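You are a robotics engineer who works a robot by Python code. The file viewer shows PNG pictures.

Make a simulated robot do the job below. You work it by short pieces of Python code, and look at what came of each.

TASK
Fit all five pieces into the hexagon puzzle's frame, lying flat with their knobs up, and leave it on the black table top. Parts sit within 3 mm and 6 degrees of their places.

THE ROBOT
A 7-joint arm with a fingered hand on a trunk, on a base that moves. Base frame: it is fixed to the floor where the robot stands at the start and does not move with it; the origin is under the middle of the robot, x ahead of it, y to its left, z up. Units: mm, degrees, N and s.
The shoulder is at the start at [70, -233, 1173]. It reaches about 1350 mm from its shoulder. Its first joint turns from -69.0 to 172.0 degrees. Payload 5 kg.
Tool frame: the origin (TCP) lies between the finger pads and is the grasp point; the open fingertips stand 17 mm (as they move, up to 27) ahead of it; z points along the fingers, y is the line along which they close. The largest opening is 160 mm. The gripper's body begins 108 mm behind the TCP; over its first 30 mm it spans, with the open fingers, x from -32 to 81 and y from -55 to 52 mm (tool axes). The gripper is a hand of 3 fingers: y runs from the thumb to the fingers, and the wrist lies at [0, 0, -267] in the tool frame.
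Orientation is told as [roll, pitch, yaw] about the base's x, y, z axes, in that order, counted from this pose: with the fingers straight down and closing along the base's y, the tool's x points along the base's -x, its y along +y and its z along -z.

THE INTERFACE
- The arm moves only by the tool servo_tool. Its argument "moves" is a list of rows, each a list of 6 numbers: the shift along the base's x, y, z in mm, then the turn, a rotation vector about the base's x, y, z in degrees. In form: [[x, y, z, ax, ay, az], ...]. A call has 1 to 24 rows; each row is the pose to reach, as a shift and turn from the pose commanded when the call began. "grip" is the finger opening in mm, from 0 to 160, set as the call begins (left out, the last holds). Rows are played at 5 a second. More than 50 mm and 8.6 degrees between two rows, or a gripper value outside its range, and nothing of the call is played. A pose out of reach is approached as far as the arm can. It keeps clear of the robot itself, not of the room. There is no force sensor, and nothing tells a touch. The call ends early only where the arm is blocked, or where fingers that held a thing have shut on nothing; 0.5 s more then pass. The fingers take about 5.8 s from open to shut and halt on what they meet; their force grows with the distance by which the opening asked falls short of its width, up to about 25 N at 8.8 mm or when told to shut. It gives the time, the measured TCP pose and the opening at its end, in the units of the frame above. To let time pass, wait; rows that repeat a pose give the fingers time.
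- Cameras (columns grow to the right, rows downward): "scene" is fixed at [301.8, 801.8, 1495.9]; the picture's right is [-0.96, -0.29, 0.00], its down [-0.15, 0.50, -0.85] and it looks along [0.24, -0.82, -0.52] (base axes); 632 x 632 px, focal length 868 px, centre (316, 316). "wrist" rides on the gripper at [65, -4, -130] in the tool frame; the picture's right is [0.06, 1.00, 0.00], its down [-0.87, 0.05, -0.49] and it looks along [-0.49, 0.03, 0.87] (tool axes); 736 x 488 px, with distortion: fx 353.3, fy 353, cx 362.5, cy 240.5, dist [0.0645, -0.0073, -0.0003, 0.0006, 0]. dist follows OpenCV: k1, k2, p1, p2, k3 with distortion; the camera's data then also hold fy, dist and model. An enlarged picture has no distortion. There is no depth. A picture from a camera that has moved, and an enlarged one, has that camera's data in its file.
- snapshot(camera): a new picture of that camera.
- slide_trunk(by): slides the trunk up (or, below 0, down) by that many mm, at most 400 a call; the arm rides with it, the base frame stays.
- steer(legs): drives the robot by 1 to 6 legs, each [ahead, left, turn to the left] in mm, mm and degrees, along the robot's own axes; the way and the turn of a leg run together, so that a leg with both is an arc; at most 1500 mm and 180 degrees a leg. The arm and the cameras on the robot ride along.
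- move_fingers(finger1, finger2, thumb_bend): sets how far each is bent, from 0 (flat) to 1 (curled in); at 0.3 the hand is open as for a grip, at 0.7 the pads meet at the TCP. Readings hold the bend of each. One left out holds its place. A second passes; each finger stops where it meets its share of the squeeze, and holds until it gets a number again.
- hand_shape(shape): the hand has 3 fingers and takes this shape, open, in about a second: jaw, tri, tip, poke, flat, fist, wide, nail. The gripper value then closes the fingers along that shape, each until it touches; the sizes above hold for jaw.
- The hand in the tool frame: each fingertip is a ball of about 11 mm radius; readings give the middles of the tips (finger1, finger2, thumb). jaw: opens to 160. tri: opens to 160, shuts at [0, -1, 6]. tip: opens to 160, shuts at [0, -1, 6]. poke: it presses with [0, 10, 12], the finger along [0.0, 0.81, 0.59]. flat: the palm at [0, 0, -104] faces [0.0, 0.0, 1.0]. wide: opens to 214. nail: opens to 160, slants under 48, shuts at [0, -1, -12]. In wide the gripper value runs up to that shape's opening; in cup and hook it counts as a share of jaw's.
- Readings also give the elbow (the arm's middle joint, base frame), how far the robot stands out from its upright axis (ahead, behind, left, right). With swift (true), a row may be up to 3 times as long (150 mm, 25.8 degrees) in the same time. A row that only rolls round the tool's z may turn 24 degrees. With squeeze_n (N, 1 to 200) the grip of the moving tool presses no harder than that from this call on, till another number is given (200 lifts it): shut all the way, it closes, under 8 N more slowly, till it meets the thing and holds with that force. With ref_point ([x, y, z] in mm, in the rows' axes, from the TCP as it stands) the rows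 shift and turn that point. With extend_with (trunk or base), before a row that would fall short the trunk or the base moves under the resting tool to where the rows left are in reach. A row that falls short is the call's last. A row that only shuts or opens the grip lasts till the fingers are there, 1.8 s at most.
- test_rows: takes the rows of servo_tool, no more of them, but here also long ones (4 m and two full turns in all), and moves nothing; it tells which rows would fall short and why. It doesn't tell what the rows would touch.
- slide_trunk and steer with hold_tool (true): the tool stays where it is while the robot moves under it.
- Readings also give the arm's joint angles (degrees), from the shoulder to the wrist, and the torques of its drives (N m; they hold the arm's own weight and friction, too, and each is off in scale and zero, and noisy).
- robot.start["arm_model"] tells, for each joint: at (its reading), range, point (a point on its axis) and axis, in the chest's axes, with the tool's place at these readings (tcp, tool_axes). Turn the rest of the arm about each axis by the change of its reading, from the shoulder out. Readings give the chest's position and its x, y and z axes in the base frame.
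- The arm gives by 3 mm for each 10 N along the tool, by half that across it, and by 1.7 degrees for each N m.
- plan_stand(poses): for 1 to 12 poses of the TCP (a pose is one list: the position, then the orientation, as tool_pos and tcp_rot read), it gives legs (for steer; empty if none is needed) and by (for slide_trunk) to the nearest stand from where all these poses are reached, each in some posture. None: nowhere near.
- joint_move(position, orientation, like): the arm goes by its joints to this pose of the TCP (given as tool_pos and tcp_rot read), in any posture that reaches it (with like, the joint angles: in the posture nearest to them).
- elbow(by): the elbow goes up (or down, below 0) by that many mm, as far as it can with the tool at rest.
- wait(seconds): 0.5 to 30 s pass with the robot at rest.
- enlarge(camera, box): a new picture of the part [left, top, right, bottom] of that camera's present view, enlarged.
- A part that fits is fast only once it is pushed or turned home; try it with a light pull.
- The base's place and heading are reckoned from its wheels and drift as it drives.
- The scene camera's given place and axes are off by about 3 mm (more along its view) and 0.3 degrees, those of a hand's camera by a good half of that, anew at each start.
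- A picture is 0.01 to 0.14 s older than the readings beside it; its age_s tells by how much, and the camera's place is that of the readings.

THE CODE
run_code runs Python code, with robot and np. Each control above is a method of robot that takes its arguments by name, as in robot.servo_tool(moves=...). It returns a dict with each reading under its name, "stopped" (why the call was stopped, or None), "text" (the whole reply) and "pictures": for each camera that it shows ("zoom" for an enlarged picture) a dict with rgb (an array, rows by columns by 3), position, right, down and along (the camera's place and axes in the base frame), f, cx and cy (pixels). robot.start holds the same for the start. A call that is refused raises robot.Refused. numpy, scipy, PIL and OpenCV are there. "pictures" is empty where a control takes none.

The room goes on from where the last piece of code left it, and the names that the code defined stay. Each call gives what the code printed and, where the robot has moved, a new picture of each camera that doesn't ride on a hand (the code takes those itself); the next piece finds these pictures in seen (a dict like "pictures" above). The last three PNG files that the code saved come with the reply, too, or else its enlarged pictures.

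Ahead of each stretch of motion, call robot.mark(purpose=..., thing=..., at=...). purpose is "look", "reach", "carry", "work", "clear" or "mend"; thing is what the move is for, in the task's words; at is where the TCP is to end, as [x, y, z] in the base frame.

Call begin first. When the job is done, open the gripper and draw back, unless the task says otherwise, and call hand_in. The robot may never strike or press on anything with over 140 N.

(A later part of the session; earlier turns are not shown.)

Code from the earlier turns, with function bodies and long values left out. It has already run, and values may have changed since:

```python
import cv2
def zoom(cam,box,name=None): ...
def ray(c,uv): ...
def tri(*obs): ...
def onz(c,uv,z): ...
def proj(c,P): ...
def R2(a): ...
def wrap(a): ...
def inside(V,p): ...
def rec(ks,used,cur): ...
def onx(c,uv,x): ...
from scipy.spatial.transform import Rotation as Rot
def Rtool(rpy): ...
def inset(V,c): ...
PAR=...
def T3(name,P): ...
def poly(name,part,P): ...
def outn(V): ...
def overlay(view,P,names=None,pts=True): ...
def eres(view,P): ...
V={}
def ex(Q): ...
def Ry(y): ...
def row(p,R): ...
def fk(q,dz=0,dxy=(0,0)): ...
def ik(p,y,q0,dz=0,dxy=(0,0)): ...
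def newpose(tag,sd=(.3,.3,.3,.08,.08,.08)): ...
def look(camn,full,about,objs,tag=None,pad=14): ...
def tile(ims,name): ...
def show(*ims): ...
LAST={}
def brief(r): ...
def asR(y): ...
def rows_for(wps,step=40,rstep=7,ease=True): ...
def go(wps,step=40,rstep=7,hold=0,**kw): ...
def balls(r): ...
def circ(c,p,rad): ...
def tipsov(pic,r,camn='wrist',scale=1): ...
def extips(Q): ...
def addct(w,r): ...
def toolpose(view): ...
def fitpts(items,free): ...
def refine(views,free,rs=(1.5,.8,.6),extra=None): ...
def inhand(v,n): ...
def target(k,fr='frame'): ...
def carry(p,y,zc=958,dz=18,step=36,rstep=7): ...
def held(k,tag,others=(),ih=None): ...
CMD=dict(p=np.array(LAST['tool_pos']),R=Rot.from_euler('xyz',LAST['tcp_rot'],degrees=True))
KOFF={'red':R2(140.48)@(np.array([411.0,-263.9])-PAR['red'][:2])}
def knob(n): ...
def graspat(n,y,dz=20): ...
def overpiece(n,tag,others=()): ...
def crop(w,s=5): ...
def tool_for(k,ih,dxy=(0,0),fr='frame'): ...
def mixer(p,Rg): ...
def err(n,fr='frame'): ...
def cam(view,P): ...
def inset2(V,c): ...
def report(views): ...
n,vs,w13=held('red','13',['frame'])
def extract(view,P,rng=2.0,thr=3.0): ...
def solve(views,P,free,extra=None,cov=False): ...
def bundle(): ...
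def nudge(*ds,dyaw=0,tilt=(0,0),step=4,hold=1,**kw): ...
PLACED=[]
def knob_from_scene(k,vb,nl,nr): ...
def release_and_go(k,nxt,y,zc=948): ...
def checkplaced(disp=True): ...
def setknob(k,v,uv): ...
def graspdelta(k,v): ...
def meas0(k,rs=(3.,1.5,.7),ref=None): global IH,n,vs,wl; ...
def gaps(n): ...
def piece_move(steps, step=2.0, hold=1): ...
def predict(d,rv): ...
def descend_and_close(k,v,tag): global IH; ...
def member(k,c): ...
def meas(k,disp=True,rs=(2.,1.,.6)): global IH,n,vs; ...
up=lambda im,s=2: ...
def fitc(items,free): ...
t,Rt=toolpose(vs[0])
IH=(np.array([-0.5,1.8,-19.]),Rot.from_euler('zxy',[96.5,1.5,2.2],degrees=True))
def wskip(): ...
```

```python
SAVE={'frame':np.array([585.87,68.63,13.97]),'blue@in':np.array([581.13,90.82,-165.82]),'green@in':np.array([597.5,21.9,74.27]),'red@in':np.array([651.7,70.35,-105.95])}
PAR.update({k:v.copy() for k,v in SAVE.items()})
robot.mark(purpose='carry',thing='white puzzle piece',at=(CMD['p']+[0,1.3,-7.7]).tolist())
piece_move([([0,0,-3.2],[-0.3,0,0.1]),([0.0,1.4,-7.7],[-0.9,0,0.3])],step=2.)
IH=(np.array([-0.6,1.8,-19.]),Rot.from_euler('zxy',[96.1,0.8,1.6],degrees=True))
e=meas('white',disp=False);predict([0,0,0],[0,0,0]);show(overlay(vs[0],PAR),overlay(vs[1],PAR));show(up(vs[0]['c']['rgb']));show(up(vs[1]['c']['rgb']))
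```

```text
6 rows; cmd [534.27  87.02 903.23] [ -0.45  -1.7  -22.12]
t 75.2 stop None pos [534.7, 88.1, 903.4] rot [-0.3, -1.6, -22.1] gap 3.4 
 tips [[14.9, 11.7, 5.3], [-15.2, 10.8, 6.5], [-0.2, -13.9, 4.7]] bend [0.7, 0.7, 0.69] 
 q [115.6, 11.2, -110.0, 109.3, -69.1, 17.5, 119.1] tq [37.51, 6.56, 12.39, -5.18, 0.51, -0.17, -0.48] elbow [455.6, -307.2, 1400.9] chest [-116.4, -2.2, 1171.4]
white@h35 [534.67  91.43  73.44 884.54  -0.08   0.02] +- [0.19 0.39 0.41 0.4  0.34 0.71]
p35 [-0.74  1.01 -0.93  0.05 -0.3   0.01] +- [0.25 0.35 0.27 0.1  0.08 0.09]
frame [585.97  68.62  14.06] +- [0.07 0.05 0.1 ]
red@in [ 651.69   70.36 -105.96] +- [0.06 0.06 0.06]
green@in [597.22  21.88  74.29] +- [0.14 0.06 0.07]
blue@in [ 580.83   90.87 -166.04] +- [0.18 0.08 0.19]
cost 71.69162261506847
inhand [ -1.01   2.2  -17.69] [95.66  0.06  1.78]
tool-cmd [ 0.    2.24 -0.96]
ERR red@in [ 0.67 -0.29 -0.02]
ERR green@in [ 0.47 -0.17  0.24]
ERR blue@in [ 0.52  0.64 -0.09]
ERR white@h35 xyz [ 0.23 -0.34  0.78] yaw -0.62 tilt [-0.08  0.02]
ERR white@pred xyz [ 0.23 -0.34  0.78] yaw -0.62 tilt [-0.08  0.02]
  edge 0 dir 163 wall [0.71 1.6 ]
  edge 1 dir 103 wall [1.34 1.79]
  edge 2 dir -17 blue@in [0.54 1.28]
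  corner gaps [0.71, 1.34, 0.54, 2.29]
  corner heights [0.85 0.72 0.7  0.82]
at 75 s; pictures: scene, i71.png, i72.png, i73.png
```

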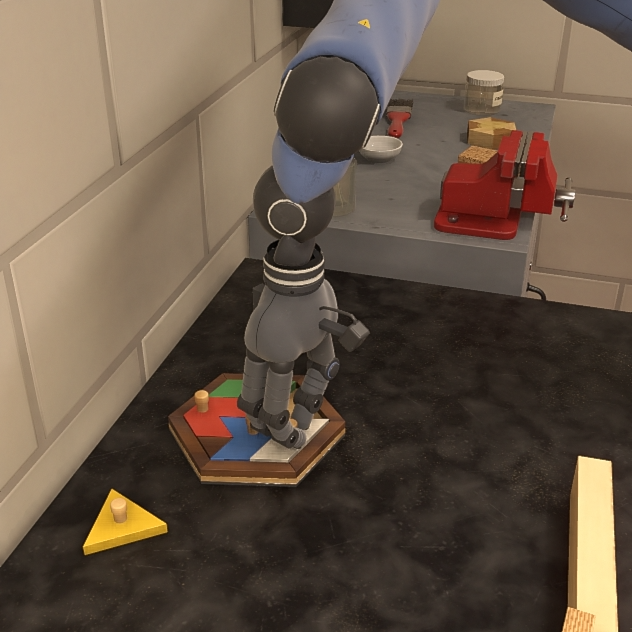

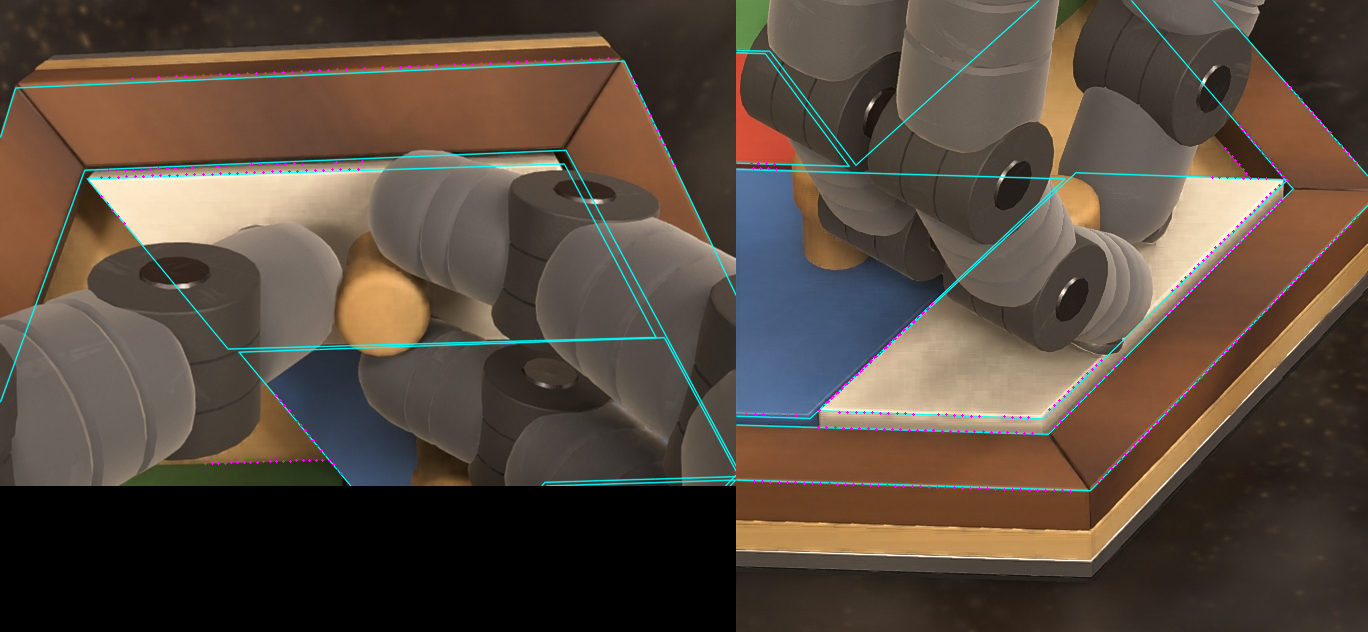

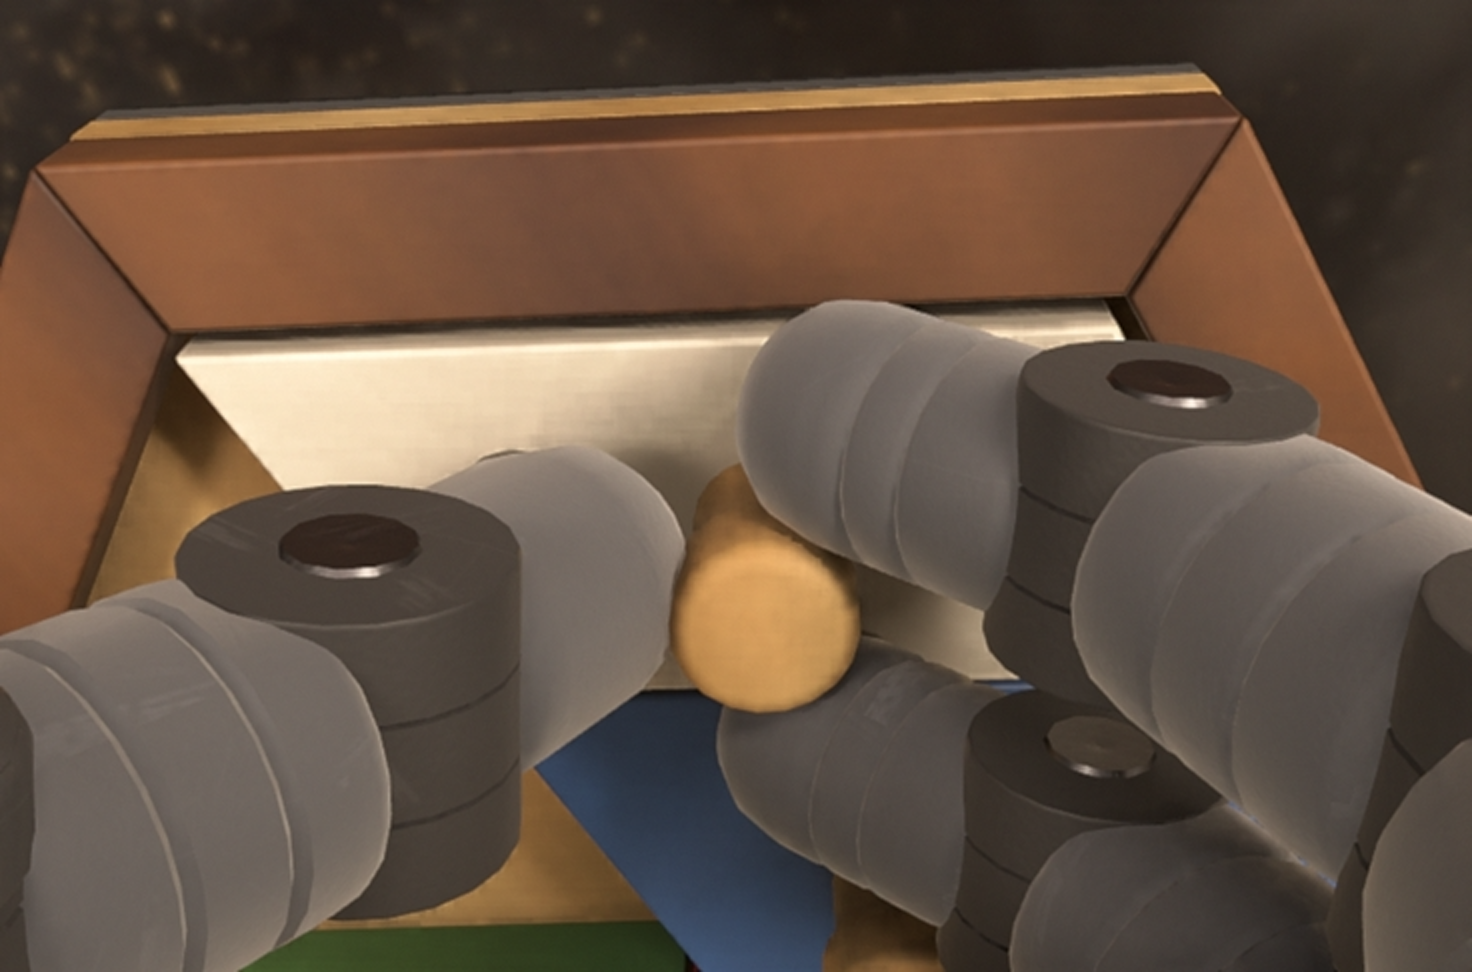

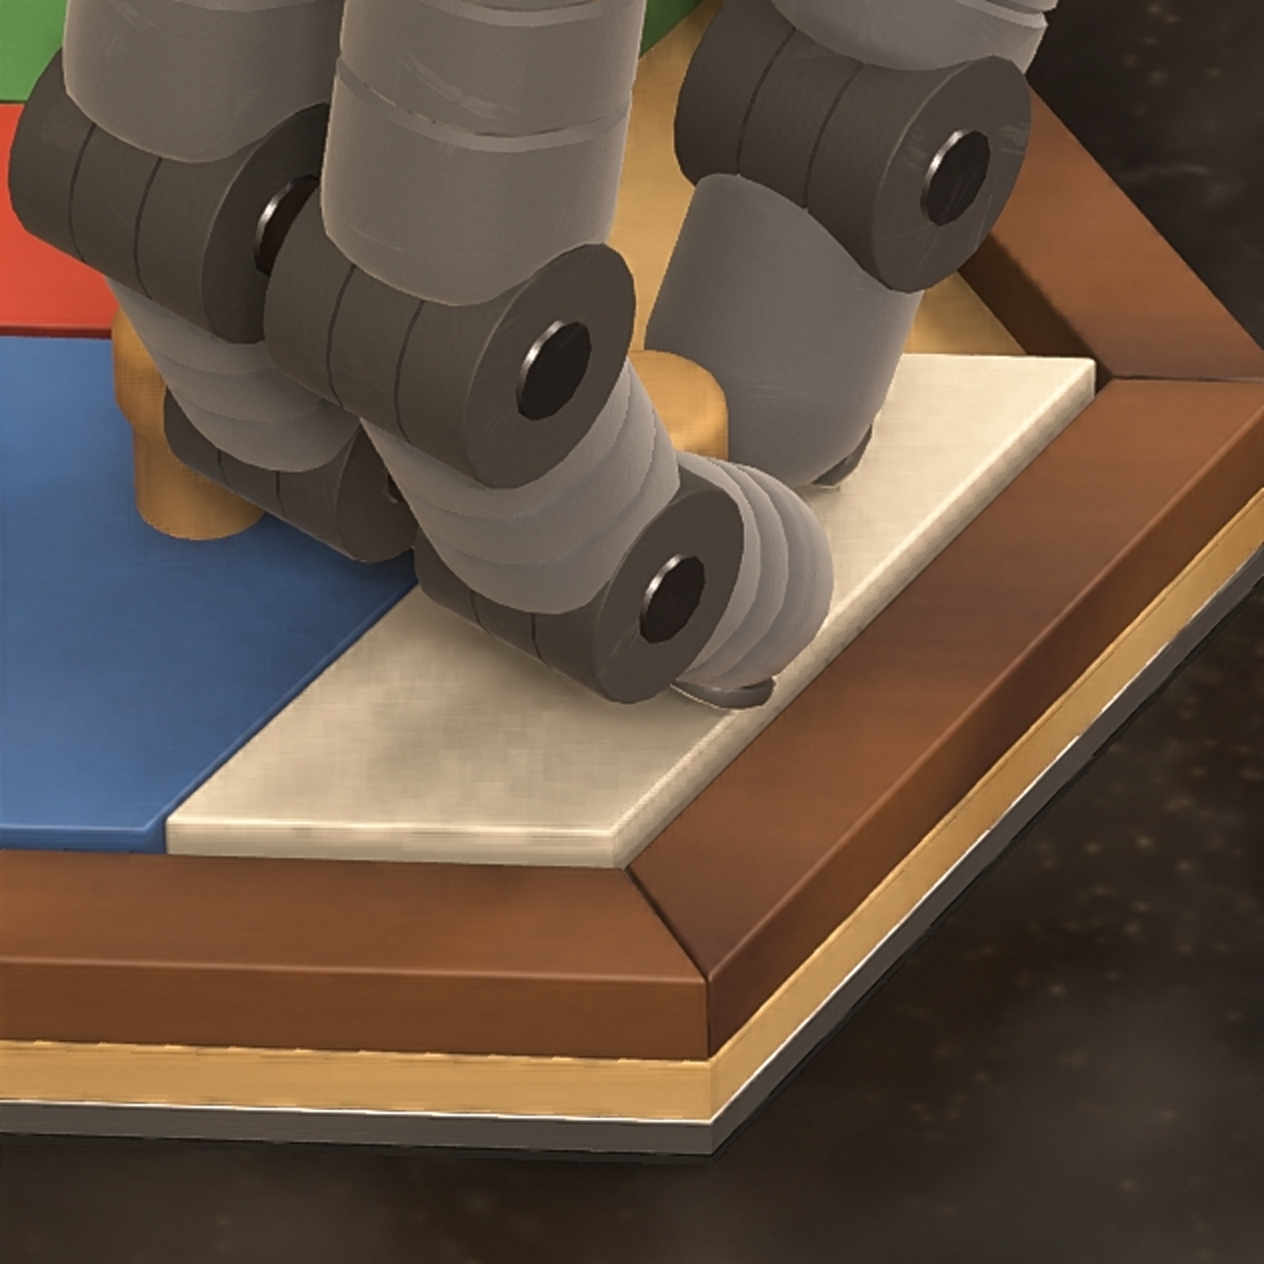

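```python
PAR.update({k:v.copy() for k,v in SAVE.items()})
nudge((-0.1,1.3,-0.6),dyaw=0.3,hold=1)
e=meas('white',disp=False);predict([0,0,0],[0,0,0]);show(vs[0]['c']['rgb'],vs[1]['c']['rgb'])
```

```text
2 rows; cmd [534.17  88.32 902.63] [ -0.45  -1.7  -21.82]
t 75.7 stop None pos [534.1, 90.7, 904.3] rot [-0.3, -1.6, -22.1] gap 2.4 
 tips [[14.9, 11.7, 5.3], [-15.2, 10.8, 6.5], [-0.2, -13.9, 4.7]] bend [0.7, 0.7, 0.69] 
 q [115.6, 11.0, -109.9, 109.3, -69.1, 17.4, 119.2] tq [35.57, 4.36, 13.97, -5.31, 1.14, 0.08, -0.41] elbow [455.9, -304.1, 1400.5] chest [-116.6, -2.3, 1171.5]
white@h36 [534.25  92.16  73.74 884.2   -0.16  -0.03] +- [0.19 0.39 0.42 0.4  0.34 0.72]
p36 [-0.55  0.23 -1.16  0.06 -0.16 -0.03] +- [0.22 0.3  0.26 0.09 0.07 0.08]
frame [585.96  68.62  14.03] +- [0.07 0.05 0.08]
red@in [ 651.7    70.36 -105.96] +- [0.06 0.06 0.06]
green@in [597.36  21.87  74.3 ] +- [0.12 0.07 0.08]
blue@in [ 580.97   90.85 -165.99] +- [0.17 0.06 0.19]
cost 49.27596169254826
inhand [ -0.77   2.04 -18.24] [95.94  0.03  1.62]
tool-cmd [-0.47  1.91 -0.17]
ERR red@in [ 0.69 -0.26  0.01]
ERR green@in [ 0.65 -0.17  0.27]
ERR blue@in [ 0.65  0.62 -0.02]
ERR white@h36 xyz [-0.19  0.37  0.43] yaw -0.29 tilt [-0.16 -0.03]
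ERR white@pred xyz [-0.19  0.37  0.43] yaw -0.29 tilt [-0.16 -0.03]
  edge 0 dir 164 wall [0.4  0.82]
  edge 1 dir 104 wall [0.56 0.77]
  edge 2 dir -16 blue@in [1.53 1.91]
  corner gaps [0.4, 0.56, 0.77, 2.27]
  corner heights [0.54 0.32 0.31 0.53]
at 76 s; pictures: scene, i74.png
```

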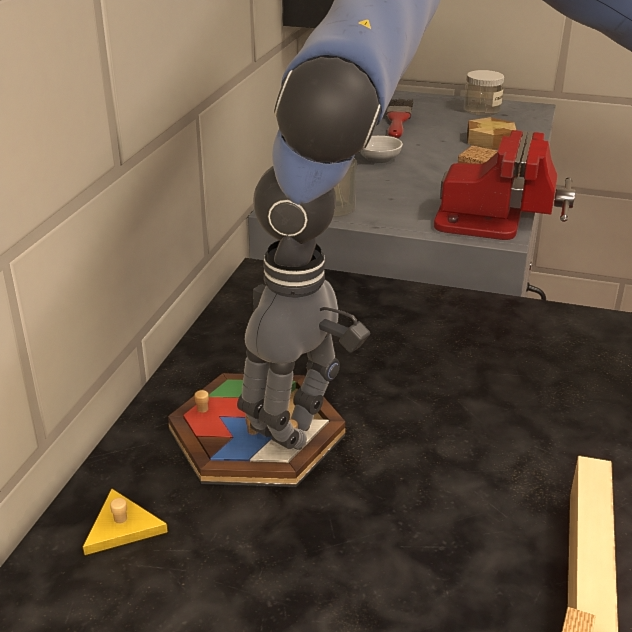

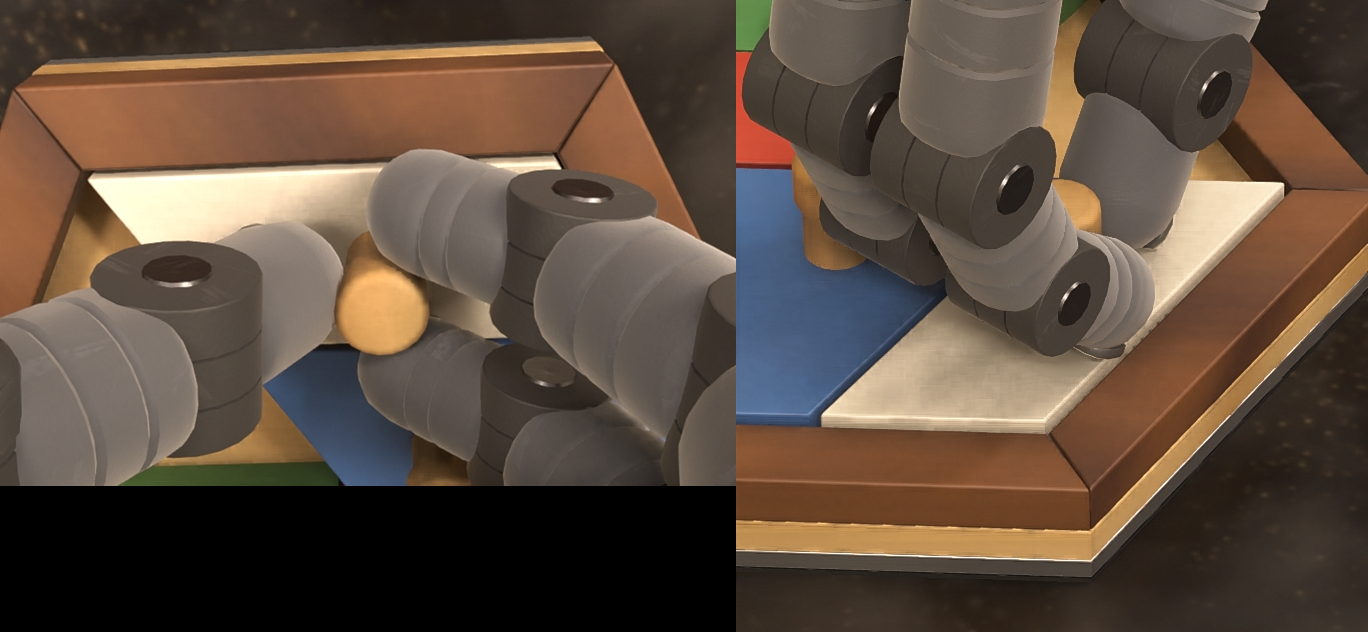

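```python
PAR.update({k:v.copy() for k,v in SAVE.items()})
t,Rt=toolpose(vs[0]);cw=cam(vs[0],PAR);cs2=cam(vs[1],PAR)
for nm,a,b in (('finger',(582,189),(1074-736,303)),('thumb',(176,270),(1217-736,95))):
    p,res=tri((cw,a),(cs2,b));print(nm,Rt.T@(p-t),res)
o,d=ray(cs2,(1016-736,188));o=Rt.T@(o-t);d=Rt.T@d;print('mid knuckle',o+d*(31-o[0])/d[0])
ky=target('yellow')[0][:2];nb={'green':knob('green@in'),'blue':knob('blue@in'),'white':knob(n)}
for y in (-45,-40,-35,-30,-20,110,120,134):
    tcp=ky-R2(y)@[1.5,3.4];print(y,{k:(R2(-y)@(v-tcp)).round() for k,v in nb.items()})
```

```text
finger [ 25.36  30.93 -11.21] [0.42, 0.42]
thumb [ 11.79 -26.38 -16.87] [0.15, 0.15]
mid knuckle [ 31.    54.27 -55.57]
-45 {'green': array([45., 28.]), 'blue': array([-19.,  66.]), 'white': array([-51.,  36.])}
-40 {'green': array([47., 24.]), 'blue': array([-13.,  68.]), 'white': array([-48.,  40.])}
-35 {'green': array([49., 20.]), 'blue': array([-7., 69.]), 'white': array([-45.,  44.])}
-30 {'green': array([50., 16.]), 'blue': array([-2., 69.]), 'white': array([-41.,  48.])}
-20 {'green': array([51.,  7.]), 'blue': array([10., 69.]), 'white': array([-33.,  55.])}
110 {'green': array([-28., -37.]), 'blue': array([ 46., -45.]), 'white': array([63., -3.])}
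120 {'green': array([-34., -32.]), 'blue': array([ 37., -52.]), 'white': array([ 61., -14.])}
134 {'green': array([-42., -22.]), 'blue': array([ 23., -59.]), 'white': array([ 55., -28.])}
at 76 s; pictures: none, as the robot has not moved
```

```python
KOFF['yellow']=KOFF['yellow']+R2(-PAR['yellow'][2])@[0.8,1.3]
g=release_and_go('white','yellow',-11)
v,w,t=overpiece('yellow','y1');show(overlay(v,PAR),w['rgb'])
vv=checkplaced()
```

```text
9 rows; cmd [668.17 244.75 925.67] [  0.   0. -11.]
t 78.2 stop stopped in row 4: the held thing left the tool; the commanded pose is now the measured one pos [570.6, 131.1, 948.2] rot [-0.6, -1.0, -19.2] gap 17.7 
 tips [[15.3, 20.0, 7.2], [-14.5, 20.5, 6.3], [-0.4, -21.5, 5.6]] bend [0.65, 0.65, 0.66] 
 q [117.9, 6.8, -109.2, 100.6, -70.6, 23.4, 112.2] tq [38.55, 7.63, 12.9, -7.7, 0.71, -0.1, -0.43] elbow [451.1, -264.5, 1424.5] chest [-116.4, -2.3, 1171.8]
time: 78.2
tool_pos: [570.6, 131.1, 948.2]
tcp_rot: [-0.6, -1.0, -19.2]
finger_gap: 17.7
shape: tri
bend: [0.65, 0.65, 0.66]
fingertips: [[15.3, 20.0, 7.2], [-14.5, 20.5, 6.3], [-0.4, -21.5, 5.6]]
joint angles: [117.9, 6.8, -109.2, 100.6, -70.6, 23.4, 112.2]
joint torques: [38.55, 7.63, 12.9, -7.7, 0.71, -0.1, -0.43]
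elbow: [451.1, -264.5, 1424.5]
joints allow a turn about the tool's z of: [60.0, -300.0]
trunk travel left (down, up): [-562.0, 378.0]
robot x, y, heading: [-124.5, 5.9, -0.5]
stands out: [741.0, 280.0, 280.0, 346.0]
chest position: [-116.4, -2.3, 1171.8]
chest axes: [[1.0, -0.0018, -0.0047], [0.0018, 1.0, 0.0019], [0.0047, -0.0019, 1.0]]
stopped in row 4: the held thing left the tool; the commanded pose is now the measured one
py1 [0. 0. 0. 0. 0. 0.] +- [0.9  0.9  0.9  0.12 0.12 0.12]
cost 0.0
tool by picture [569.22 131.79 947.74] [ -0.53  -0.91 -19.2 ] cmd [668.17 244.75 925.67] knob in tool [-53.62 144.22  75.6 ]
frame [585.96  68.6   13.95] +- [0.04 0.04 0.05]
red@in [ 651.45   69.83 -106.42] +- [0.19 0.19 0.47]
green@in [597.4   21.65  73.97] +- [0.08 0.14 0.16]
blue@in [ 580.81   90.58 -166.34] +- [0.15 0.1  0.16]
white@in [534.62  92.1   74.1 ] +- [0.07 0.09 0.11]
cost 44.62104164291323
ERR red@in [ 0.44 -0.69 -0.37]
ERR green@in [ 0.75 -0.36  0.02]
ERR blue@in [ 0.46  0.35 -0.29]
ERR white@in [0.16 0.25 0.15]
at 78 s; pictures: scene, i75.png, i76.png
```

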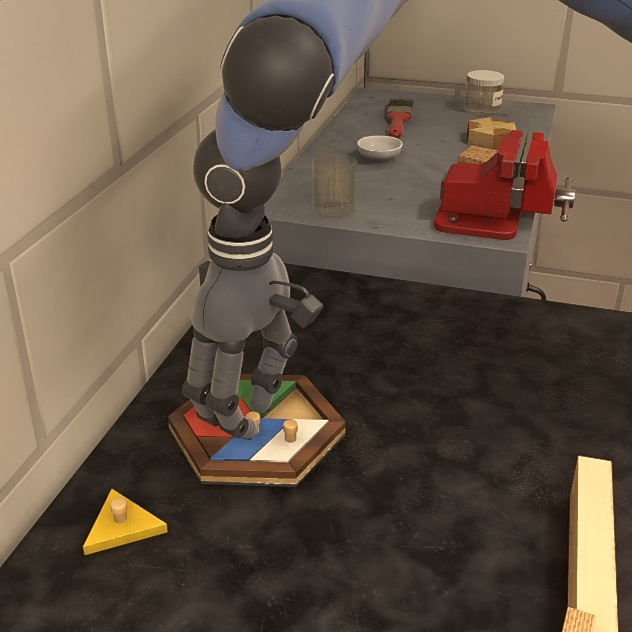

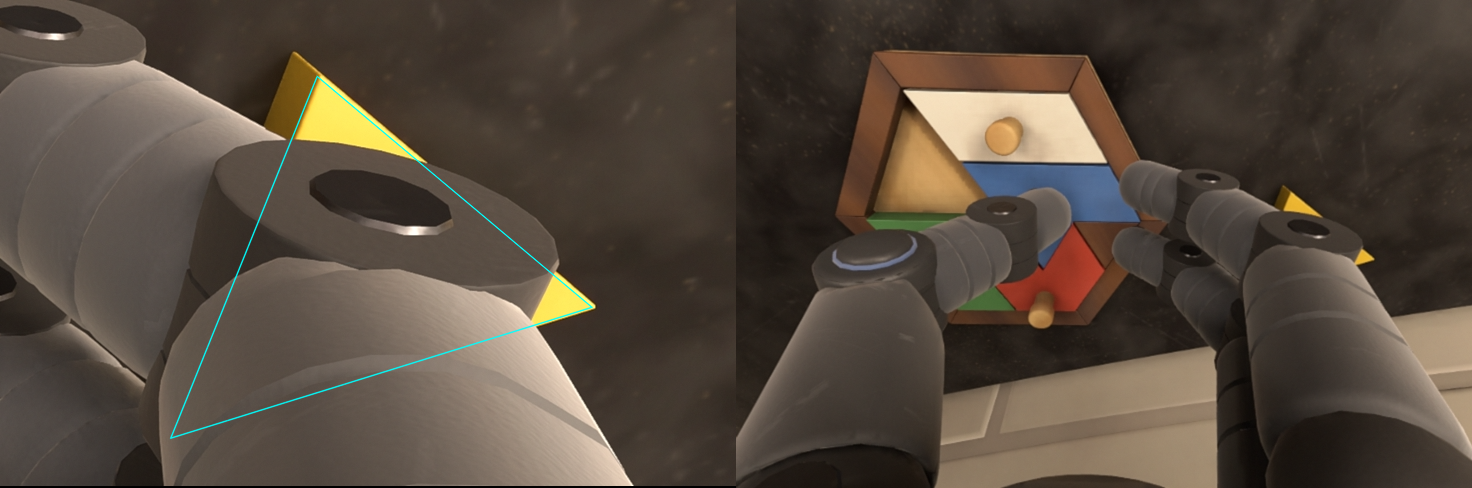

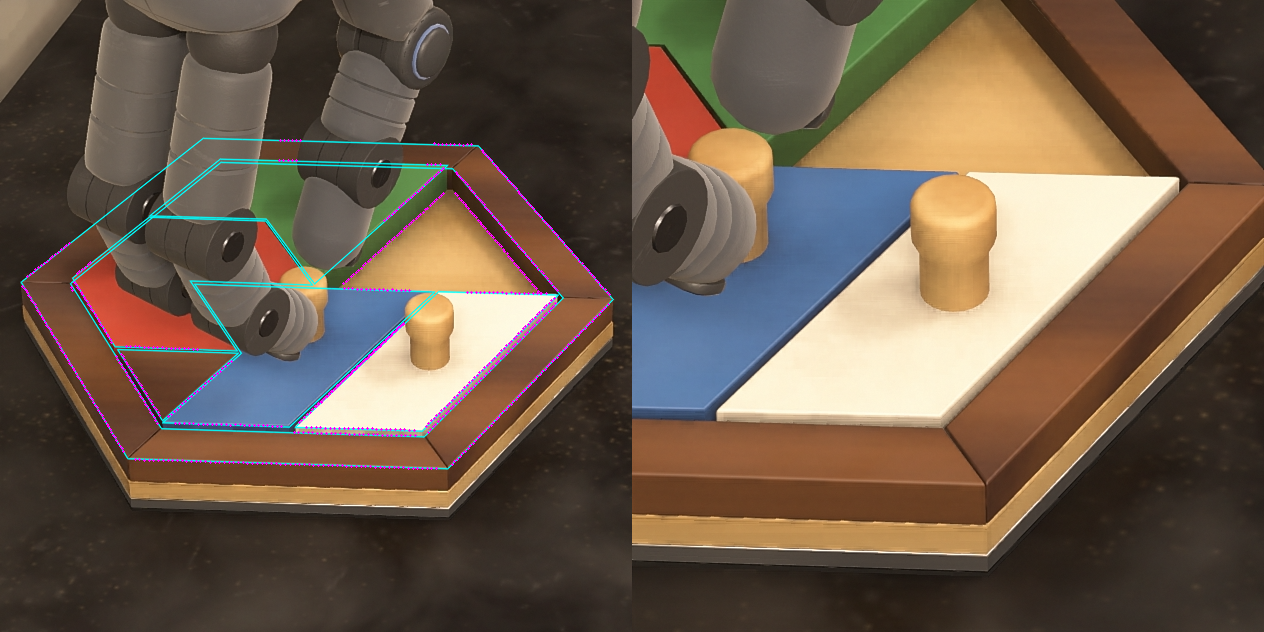

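```python
CMD=dict(p=np.array(LAST['tool_pos']),R=Rot.from_euler('xyz',LAST['tcp_rot'],degrees=True));V.pop('wy1')
PAR.update({k:v.copy() for k,v in SAVE.items()})
hv=look('wrist',w,['frame'],['frame']+PLACED,'py1',pad=6);hv['balls']=balls(LAST)
PAR['yellow@in0']=np.r_[target('yellow')[0][:2],target('yellow')[1]]
hv2=look('wrist',w,['yellow@in0'],['frame']+PLACED,'py1',pad=25);hv2['balls']=balls(LAST)
robot.mark(purpose='reach',thing='yellow puzzle piece',at=g.tolist())
mix=mixer(g+[0.5,0.8,0],Ry(-11))
go([mix(.8,945),mix(1,g[2]+34)],step=34,hold=1,grip=21)
v,w,t=overpiece('yellow','y2');show(overlay(v,PAR),w['rgb'])
vv=checkplaced()
newpose('py1',(.9,.9,.9,.2,.2,.2));refine([hv,hv2],['py1'],rs=(2,1));refine(vv+[hv,hv2],['py1','frame']+PLACED,rs=(.8,.5))
for m in PLACED: err(m)
show(overlay(hv2,PAR),hv2['c']['rgb']);gaps('yellow@in0');
```

```text
7 rows; cmd [668.67 245.55 925.67] [  0.   0. -11.]
t 79.9 stop None pos [668.5, 246.2, 924.8] rot [-0.2, 0.0, -11.1] gap 19.4 
 tips [[15.5, 20.5, 7.2], [-14.4, 21.6, 5.2], [-0.2, -21.8, 4.9]] bend [0.65, 0.65, 0.65] 
 q [114.4, -7.4, -114.1, 75.1, -69.6, 29.9, 93.8] tq [41.72, 11.92, 11.1, -8.85, 0.67, -0.12, -0.49] elbow [460.0, -126.0, 1387.7] chest [-116.6, 0.0, 1171.8]
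py2 [ 0.39  1.91 -0.43  0.04 -0.01  0.  ] +- [0.41 0.47 0.44 0.14 0.11 0.11]
cost 1.418866440664945
tool by picture [667.42 246.87 924.9 ] [ -0.09  -0.12 -11.07] cmd [668.67 245.55 925.67] knob in tool [-0.19  2.61 53.22]
frame [585.94  68.6   13.92] +- [0.03 0.04 0.05]
red@in [ 651.7    70.34 -105.97] +- [0.06 0.07 0.1 ]
green@in [597.47  21.92  74.25] +- [0.05 0.07 0.1 ]
blue@in [ 581.3    90.79 -165.88] +- [0.06 0.06 0.08]
white@in [534.62  92.1   74.1 ] +- [0.07 0.09 0.11]
cost 74.28298927130521
ERR red@in [ 0.71 -0.14  0.12]
ERR green@in [ 0.88 -0.08  0.33]
ERR blue@in [0.97 0.57 0.2 ]
ERR white@in [0.17 0.22 0.19]
py1 [ 0.67  0.07  0.29  0.04  0.1  -0.01] +- [0.26 0.28 0.21 0.07 0.06 0.04]
cost 103.16990453029183
py1 [ 1.64  0.83 -0.19 -0.18  0.24 -0.1 ] +- [0.29 0.36 0.22 0.09 0.07 0.05]
frame [585.93  68.58  13.95] +- [0.03 0.03 0.04]
red@in [ 651.69   70.33 -105.98] +- [0.05 0.06 0.1 ]
green@in [597.49  21.96  74.29] +- [0.05 0.08 0.09]
blue@in [ 581.29   90.85 -165.93] +- [0.05 0.05 0.06]
white@in [534.7   92.18  74.13] +- [0.06 0.07 0.09]
cost 111.47423766854905
ERR red@in [ 0.71 -0.16  0.07]
ERR green@in [ 0.88 -0.02  0.34]
ERR blue@in [0.97 0.66 0.12]
ERR white@in [0.27 0.35 0.18]
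  edge 0 dir -136 wall [0.92 0.9 ]
  edge 1 dir 104 blue@in [1.32 1.39]
  edge 1 dir 104 white@in [1.17 1.29]
  edge 2 dir -16 green@in [1.74 2.19]
  corner gaps [0.92, 0.9, 1.39]
at 80 s; pictures: scene, i77.png, i78.png, i79.png
```

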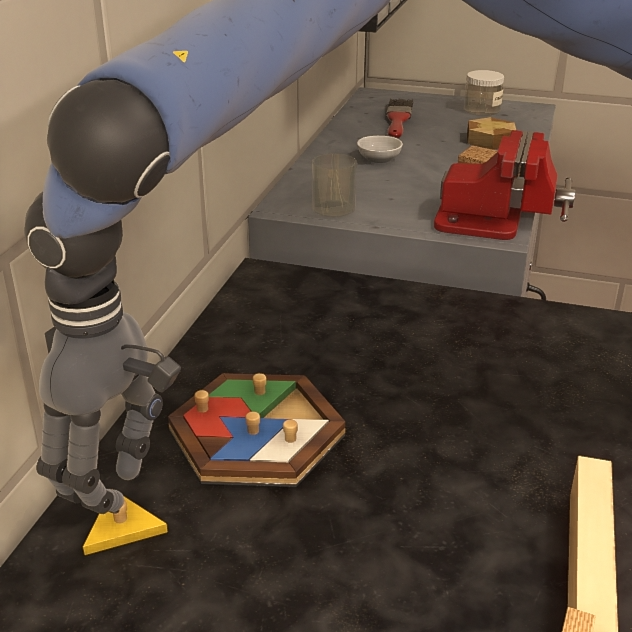

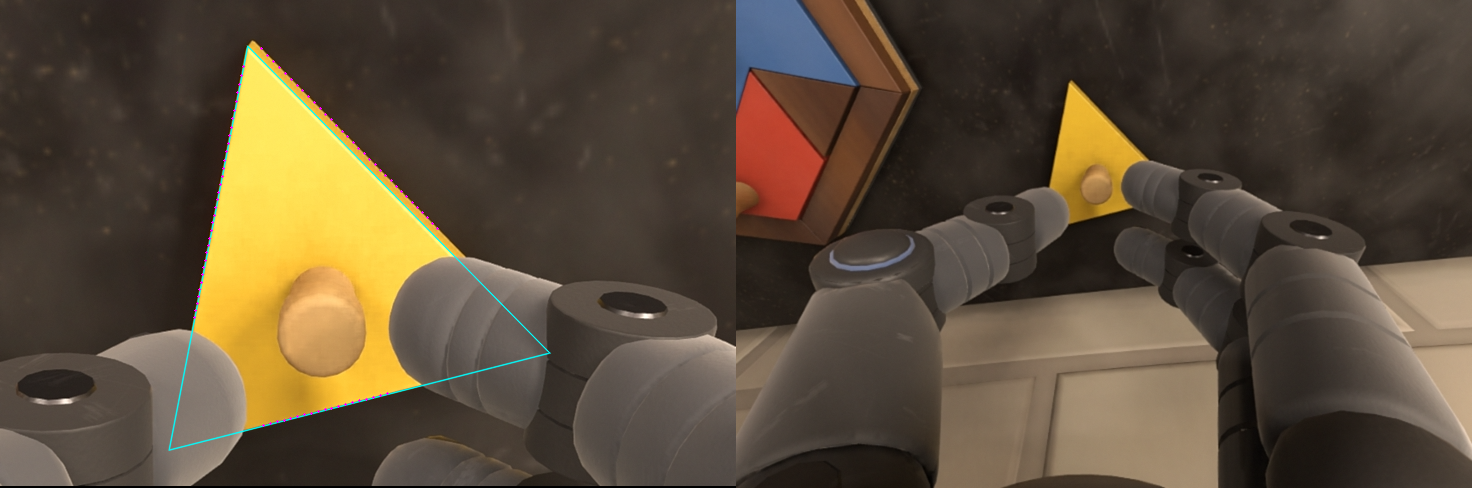

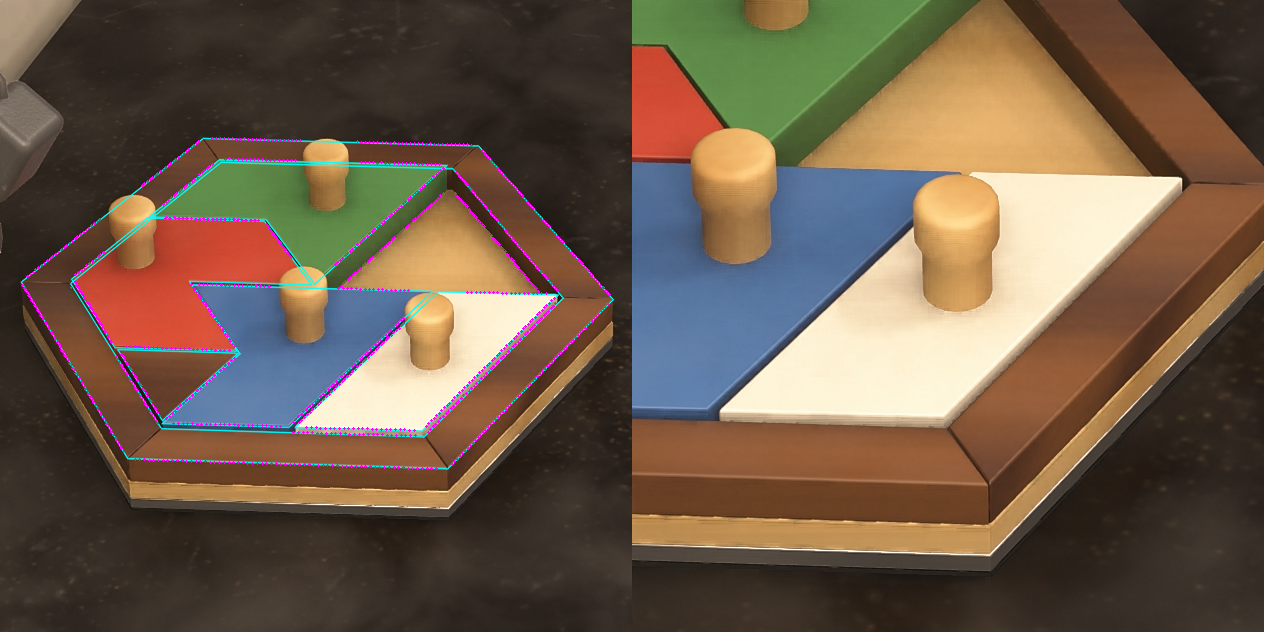

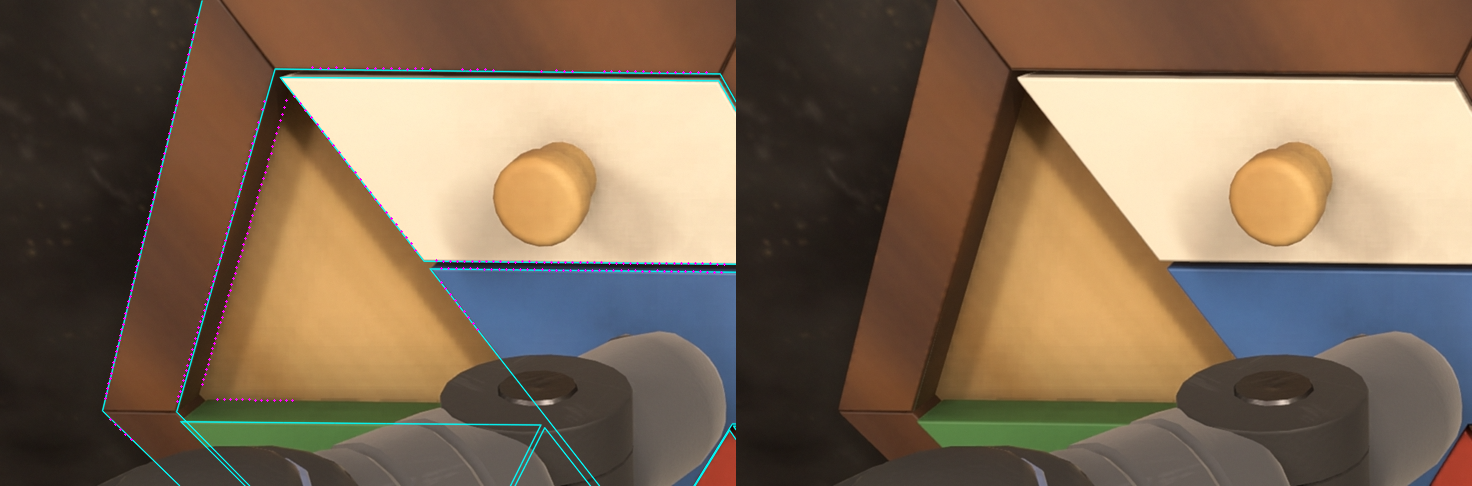

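```python
SAVE={m:PAR[m].copy() for m in ['frame']+PLACED}
setknob('yellow',v,(321.5,328))
descend_and_close('yellow',v,'y3')
```

```text
koff [-0.38 -2.05] [ 0.75 -0.4 ]
delta [ -3.05  -1.71 -33.42]
5 rows; cmd [665.63 243.84 892.25] [  0.   0. -11.]
t 82.0 stop None pos [665.7, 244.1, 891.7] rot [-0.1, -0.1, -11.1] gap 19.4 
 tips [[15.5, 20.5, 7.2], [-14.4, 21.6, 5.2], [-0.2, -21.8, 4.9]] bend [0.65, 0.65, 0.65] 
 q [112.6, -7.3, -115.2, 76.3, -67.7, 27.8, 95.1] tq [40.12, 12.75, 12.39, -7.26, 0.58, -0.07, -0.41] elbow [463.9, -125.6, 1367.9] chest [-116.5, 0.0, 1171.5]
py3 [-0.05  0.4   0.03  0.01  0.   -0.01] +- [0.34 0.34 0.38 0.12 0.11 0.11]
cost 0.29289659513257754
tool by picture [665.15 245.11 890.88] [  0.08  -0.28 -11.12] cmd [665.63 243.84 892.25] knob in tool [-0.68  3.24 19.22]
delta [-0.84  0.01  0.58]
[  1.34   2.71 -19.22] [169.63  -0.08   0.28]
7 rows; cmd [665.04 243.85 892.65] [  0.   0. -11.]
t 84.1 stop None pos [664.7, 243.9, 891.7] rot [-0.1, -0.1, -11.1] gap 1.6 
 tips [[14.4, 9.5, 6.9], [-15.1, 11.7, 7.5], [0.2, -13.4, 5.2]] bend [0.7, 0.69, 0.69] 
 q [112.6, -7.2, -115.1, 76.5, -67.7, 27.8, 95.2] tq [41.43, 10.92, 10.86, -8.77, 0.65, -0.01, -0.45] elbow [464.3, -131.4, 1369.5] chest [-116.5, 0.0, 1171.5]
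yellow@h37 [666.67 248.18 157.05 871.96   0.14  -0.11] +- [0.54 0.79 0.38 0.87 0.6  0.67]
p37 [-0.21  0.31 -1.64  0.02  0.03  0.01] +- [0.6  0.77 1.15 0.12 0.12 0.12]
cost 3.4370111745547995
inhand [  1.9    3.84 -19.46] [168.21   0.16  -0.02]
at 84 s; pictures: scene, i80.png, i81.png
```

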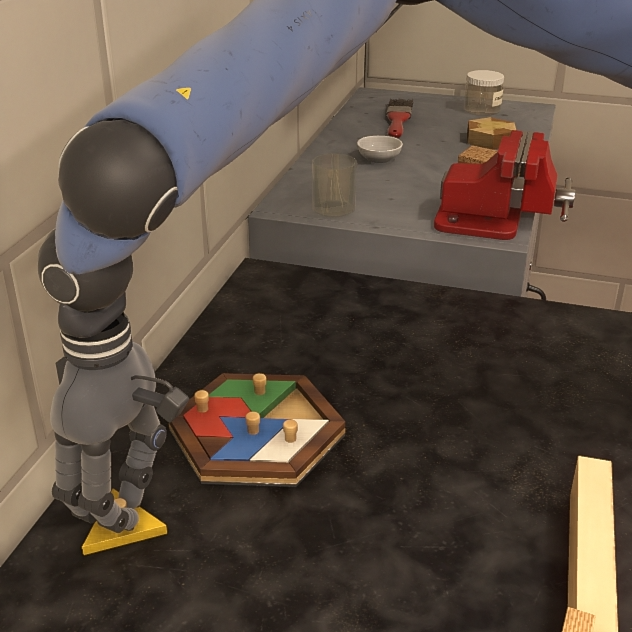

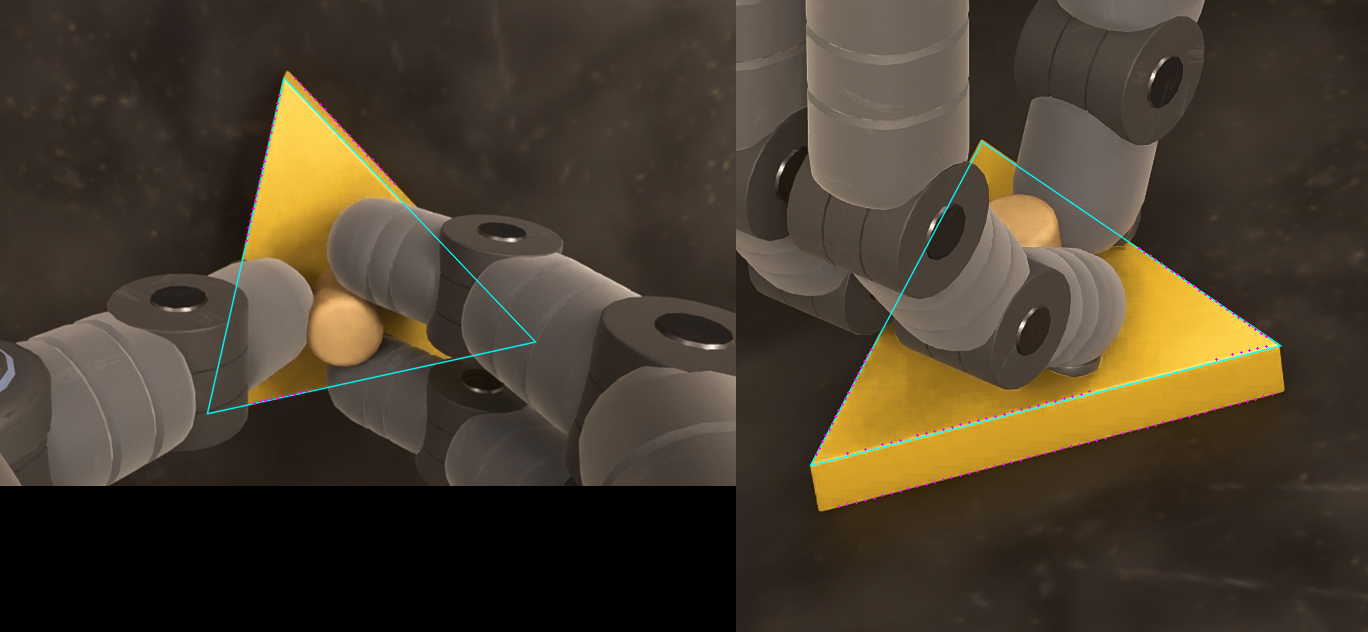

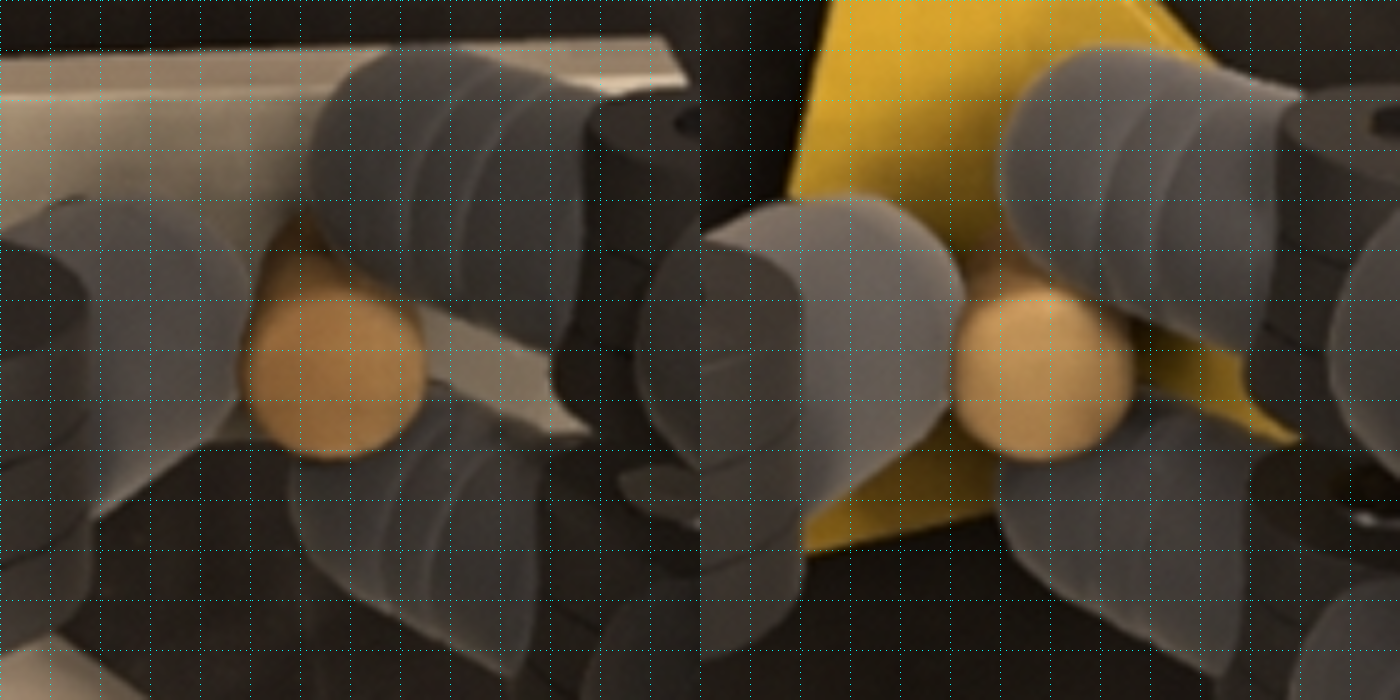

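```python
p,Rg=tool_for('yellow',IH);print(p,Rg.as_euler('xyz',degrees=True))
robot.mark(purpose='carry',thing='yellow puzzle piece',at=p.tolist())
mix=mixer(p,Rg)
r=go([mix(0.0,903,.0),mix(.05,918,.12)],step=12,rstep=5)
meas0('yellow')
```

```text
[547.5   31.87 903.24] [ -0.16   0.02 -34.26]
3 rows; cmd [659.16 233.25 918.  ] [ -0.02   0.01 -13.79]
t 85.2 stop None pos [659.4, 232.9, 917.2] rot [0.0, 0.3, -13.6] gap 1.6 
 tips [[14.4, 9.5, 6.9], [-15.1, 11.7, 7.5], [0.2, -13.4, 5.2]] bend [0.7, 0.69, 0.69] 
 q [113.9, -5.6, -113.5, 77.9, -69.5, 28.4, 97.4] tq [40.56, 10.72, 12.14, -9.39, 0.51, 0.0, -0.42] elbow [463.6, -143.5, 1384.6] chest [-116.4, -0.2, 1171.5]
yellow@h38 [661.46 237.36 154.39 897.41  -0.44   0.14] +- [0.64 0.97 0.36 0.96 0.63 0.62]
p38 [ 0.69  1.44 -0.41  0.03 -0.01  0.01] +- [0.73 1.06 0.92 0.13 0.12 0.12]
cost 3.467173388867055
inhand [  1.9    3.64 -19.41] [167.98  -0.52  -0.2 ]
at 85 s; pictures: scene, i82.png, i83.png
```

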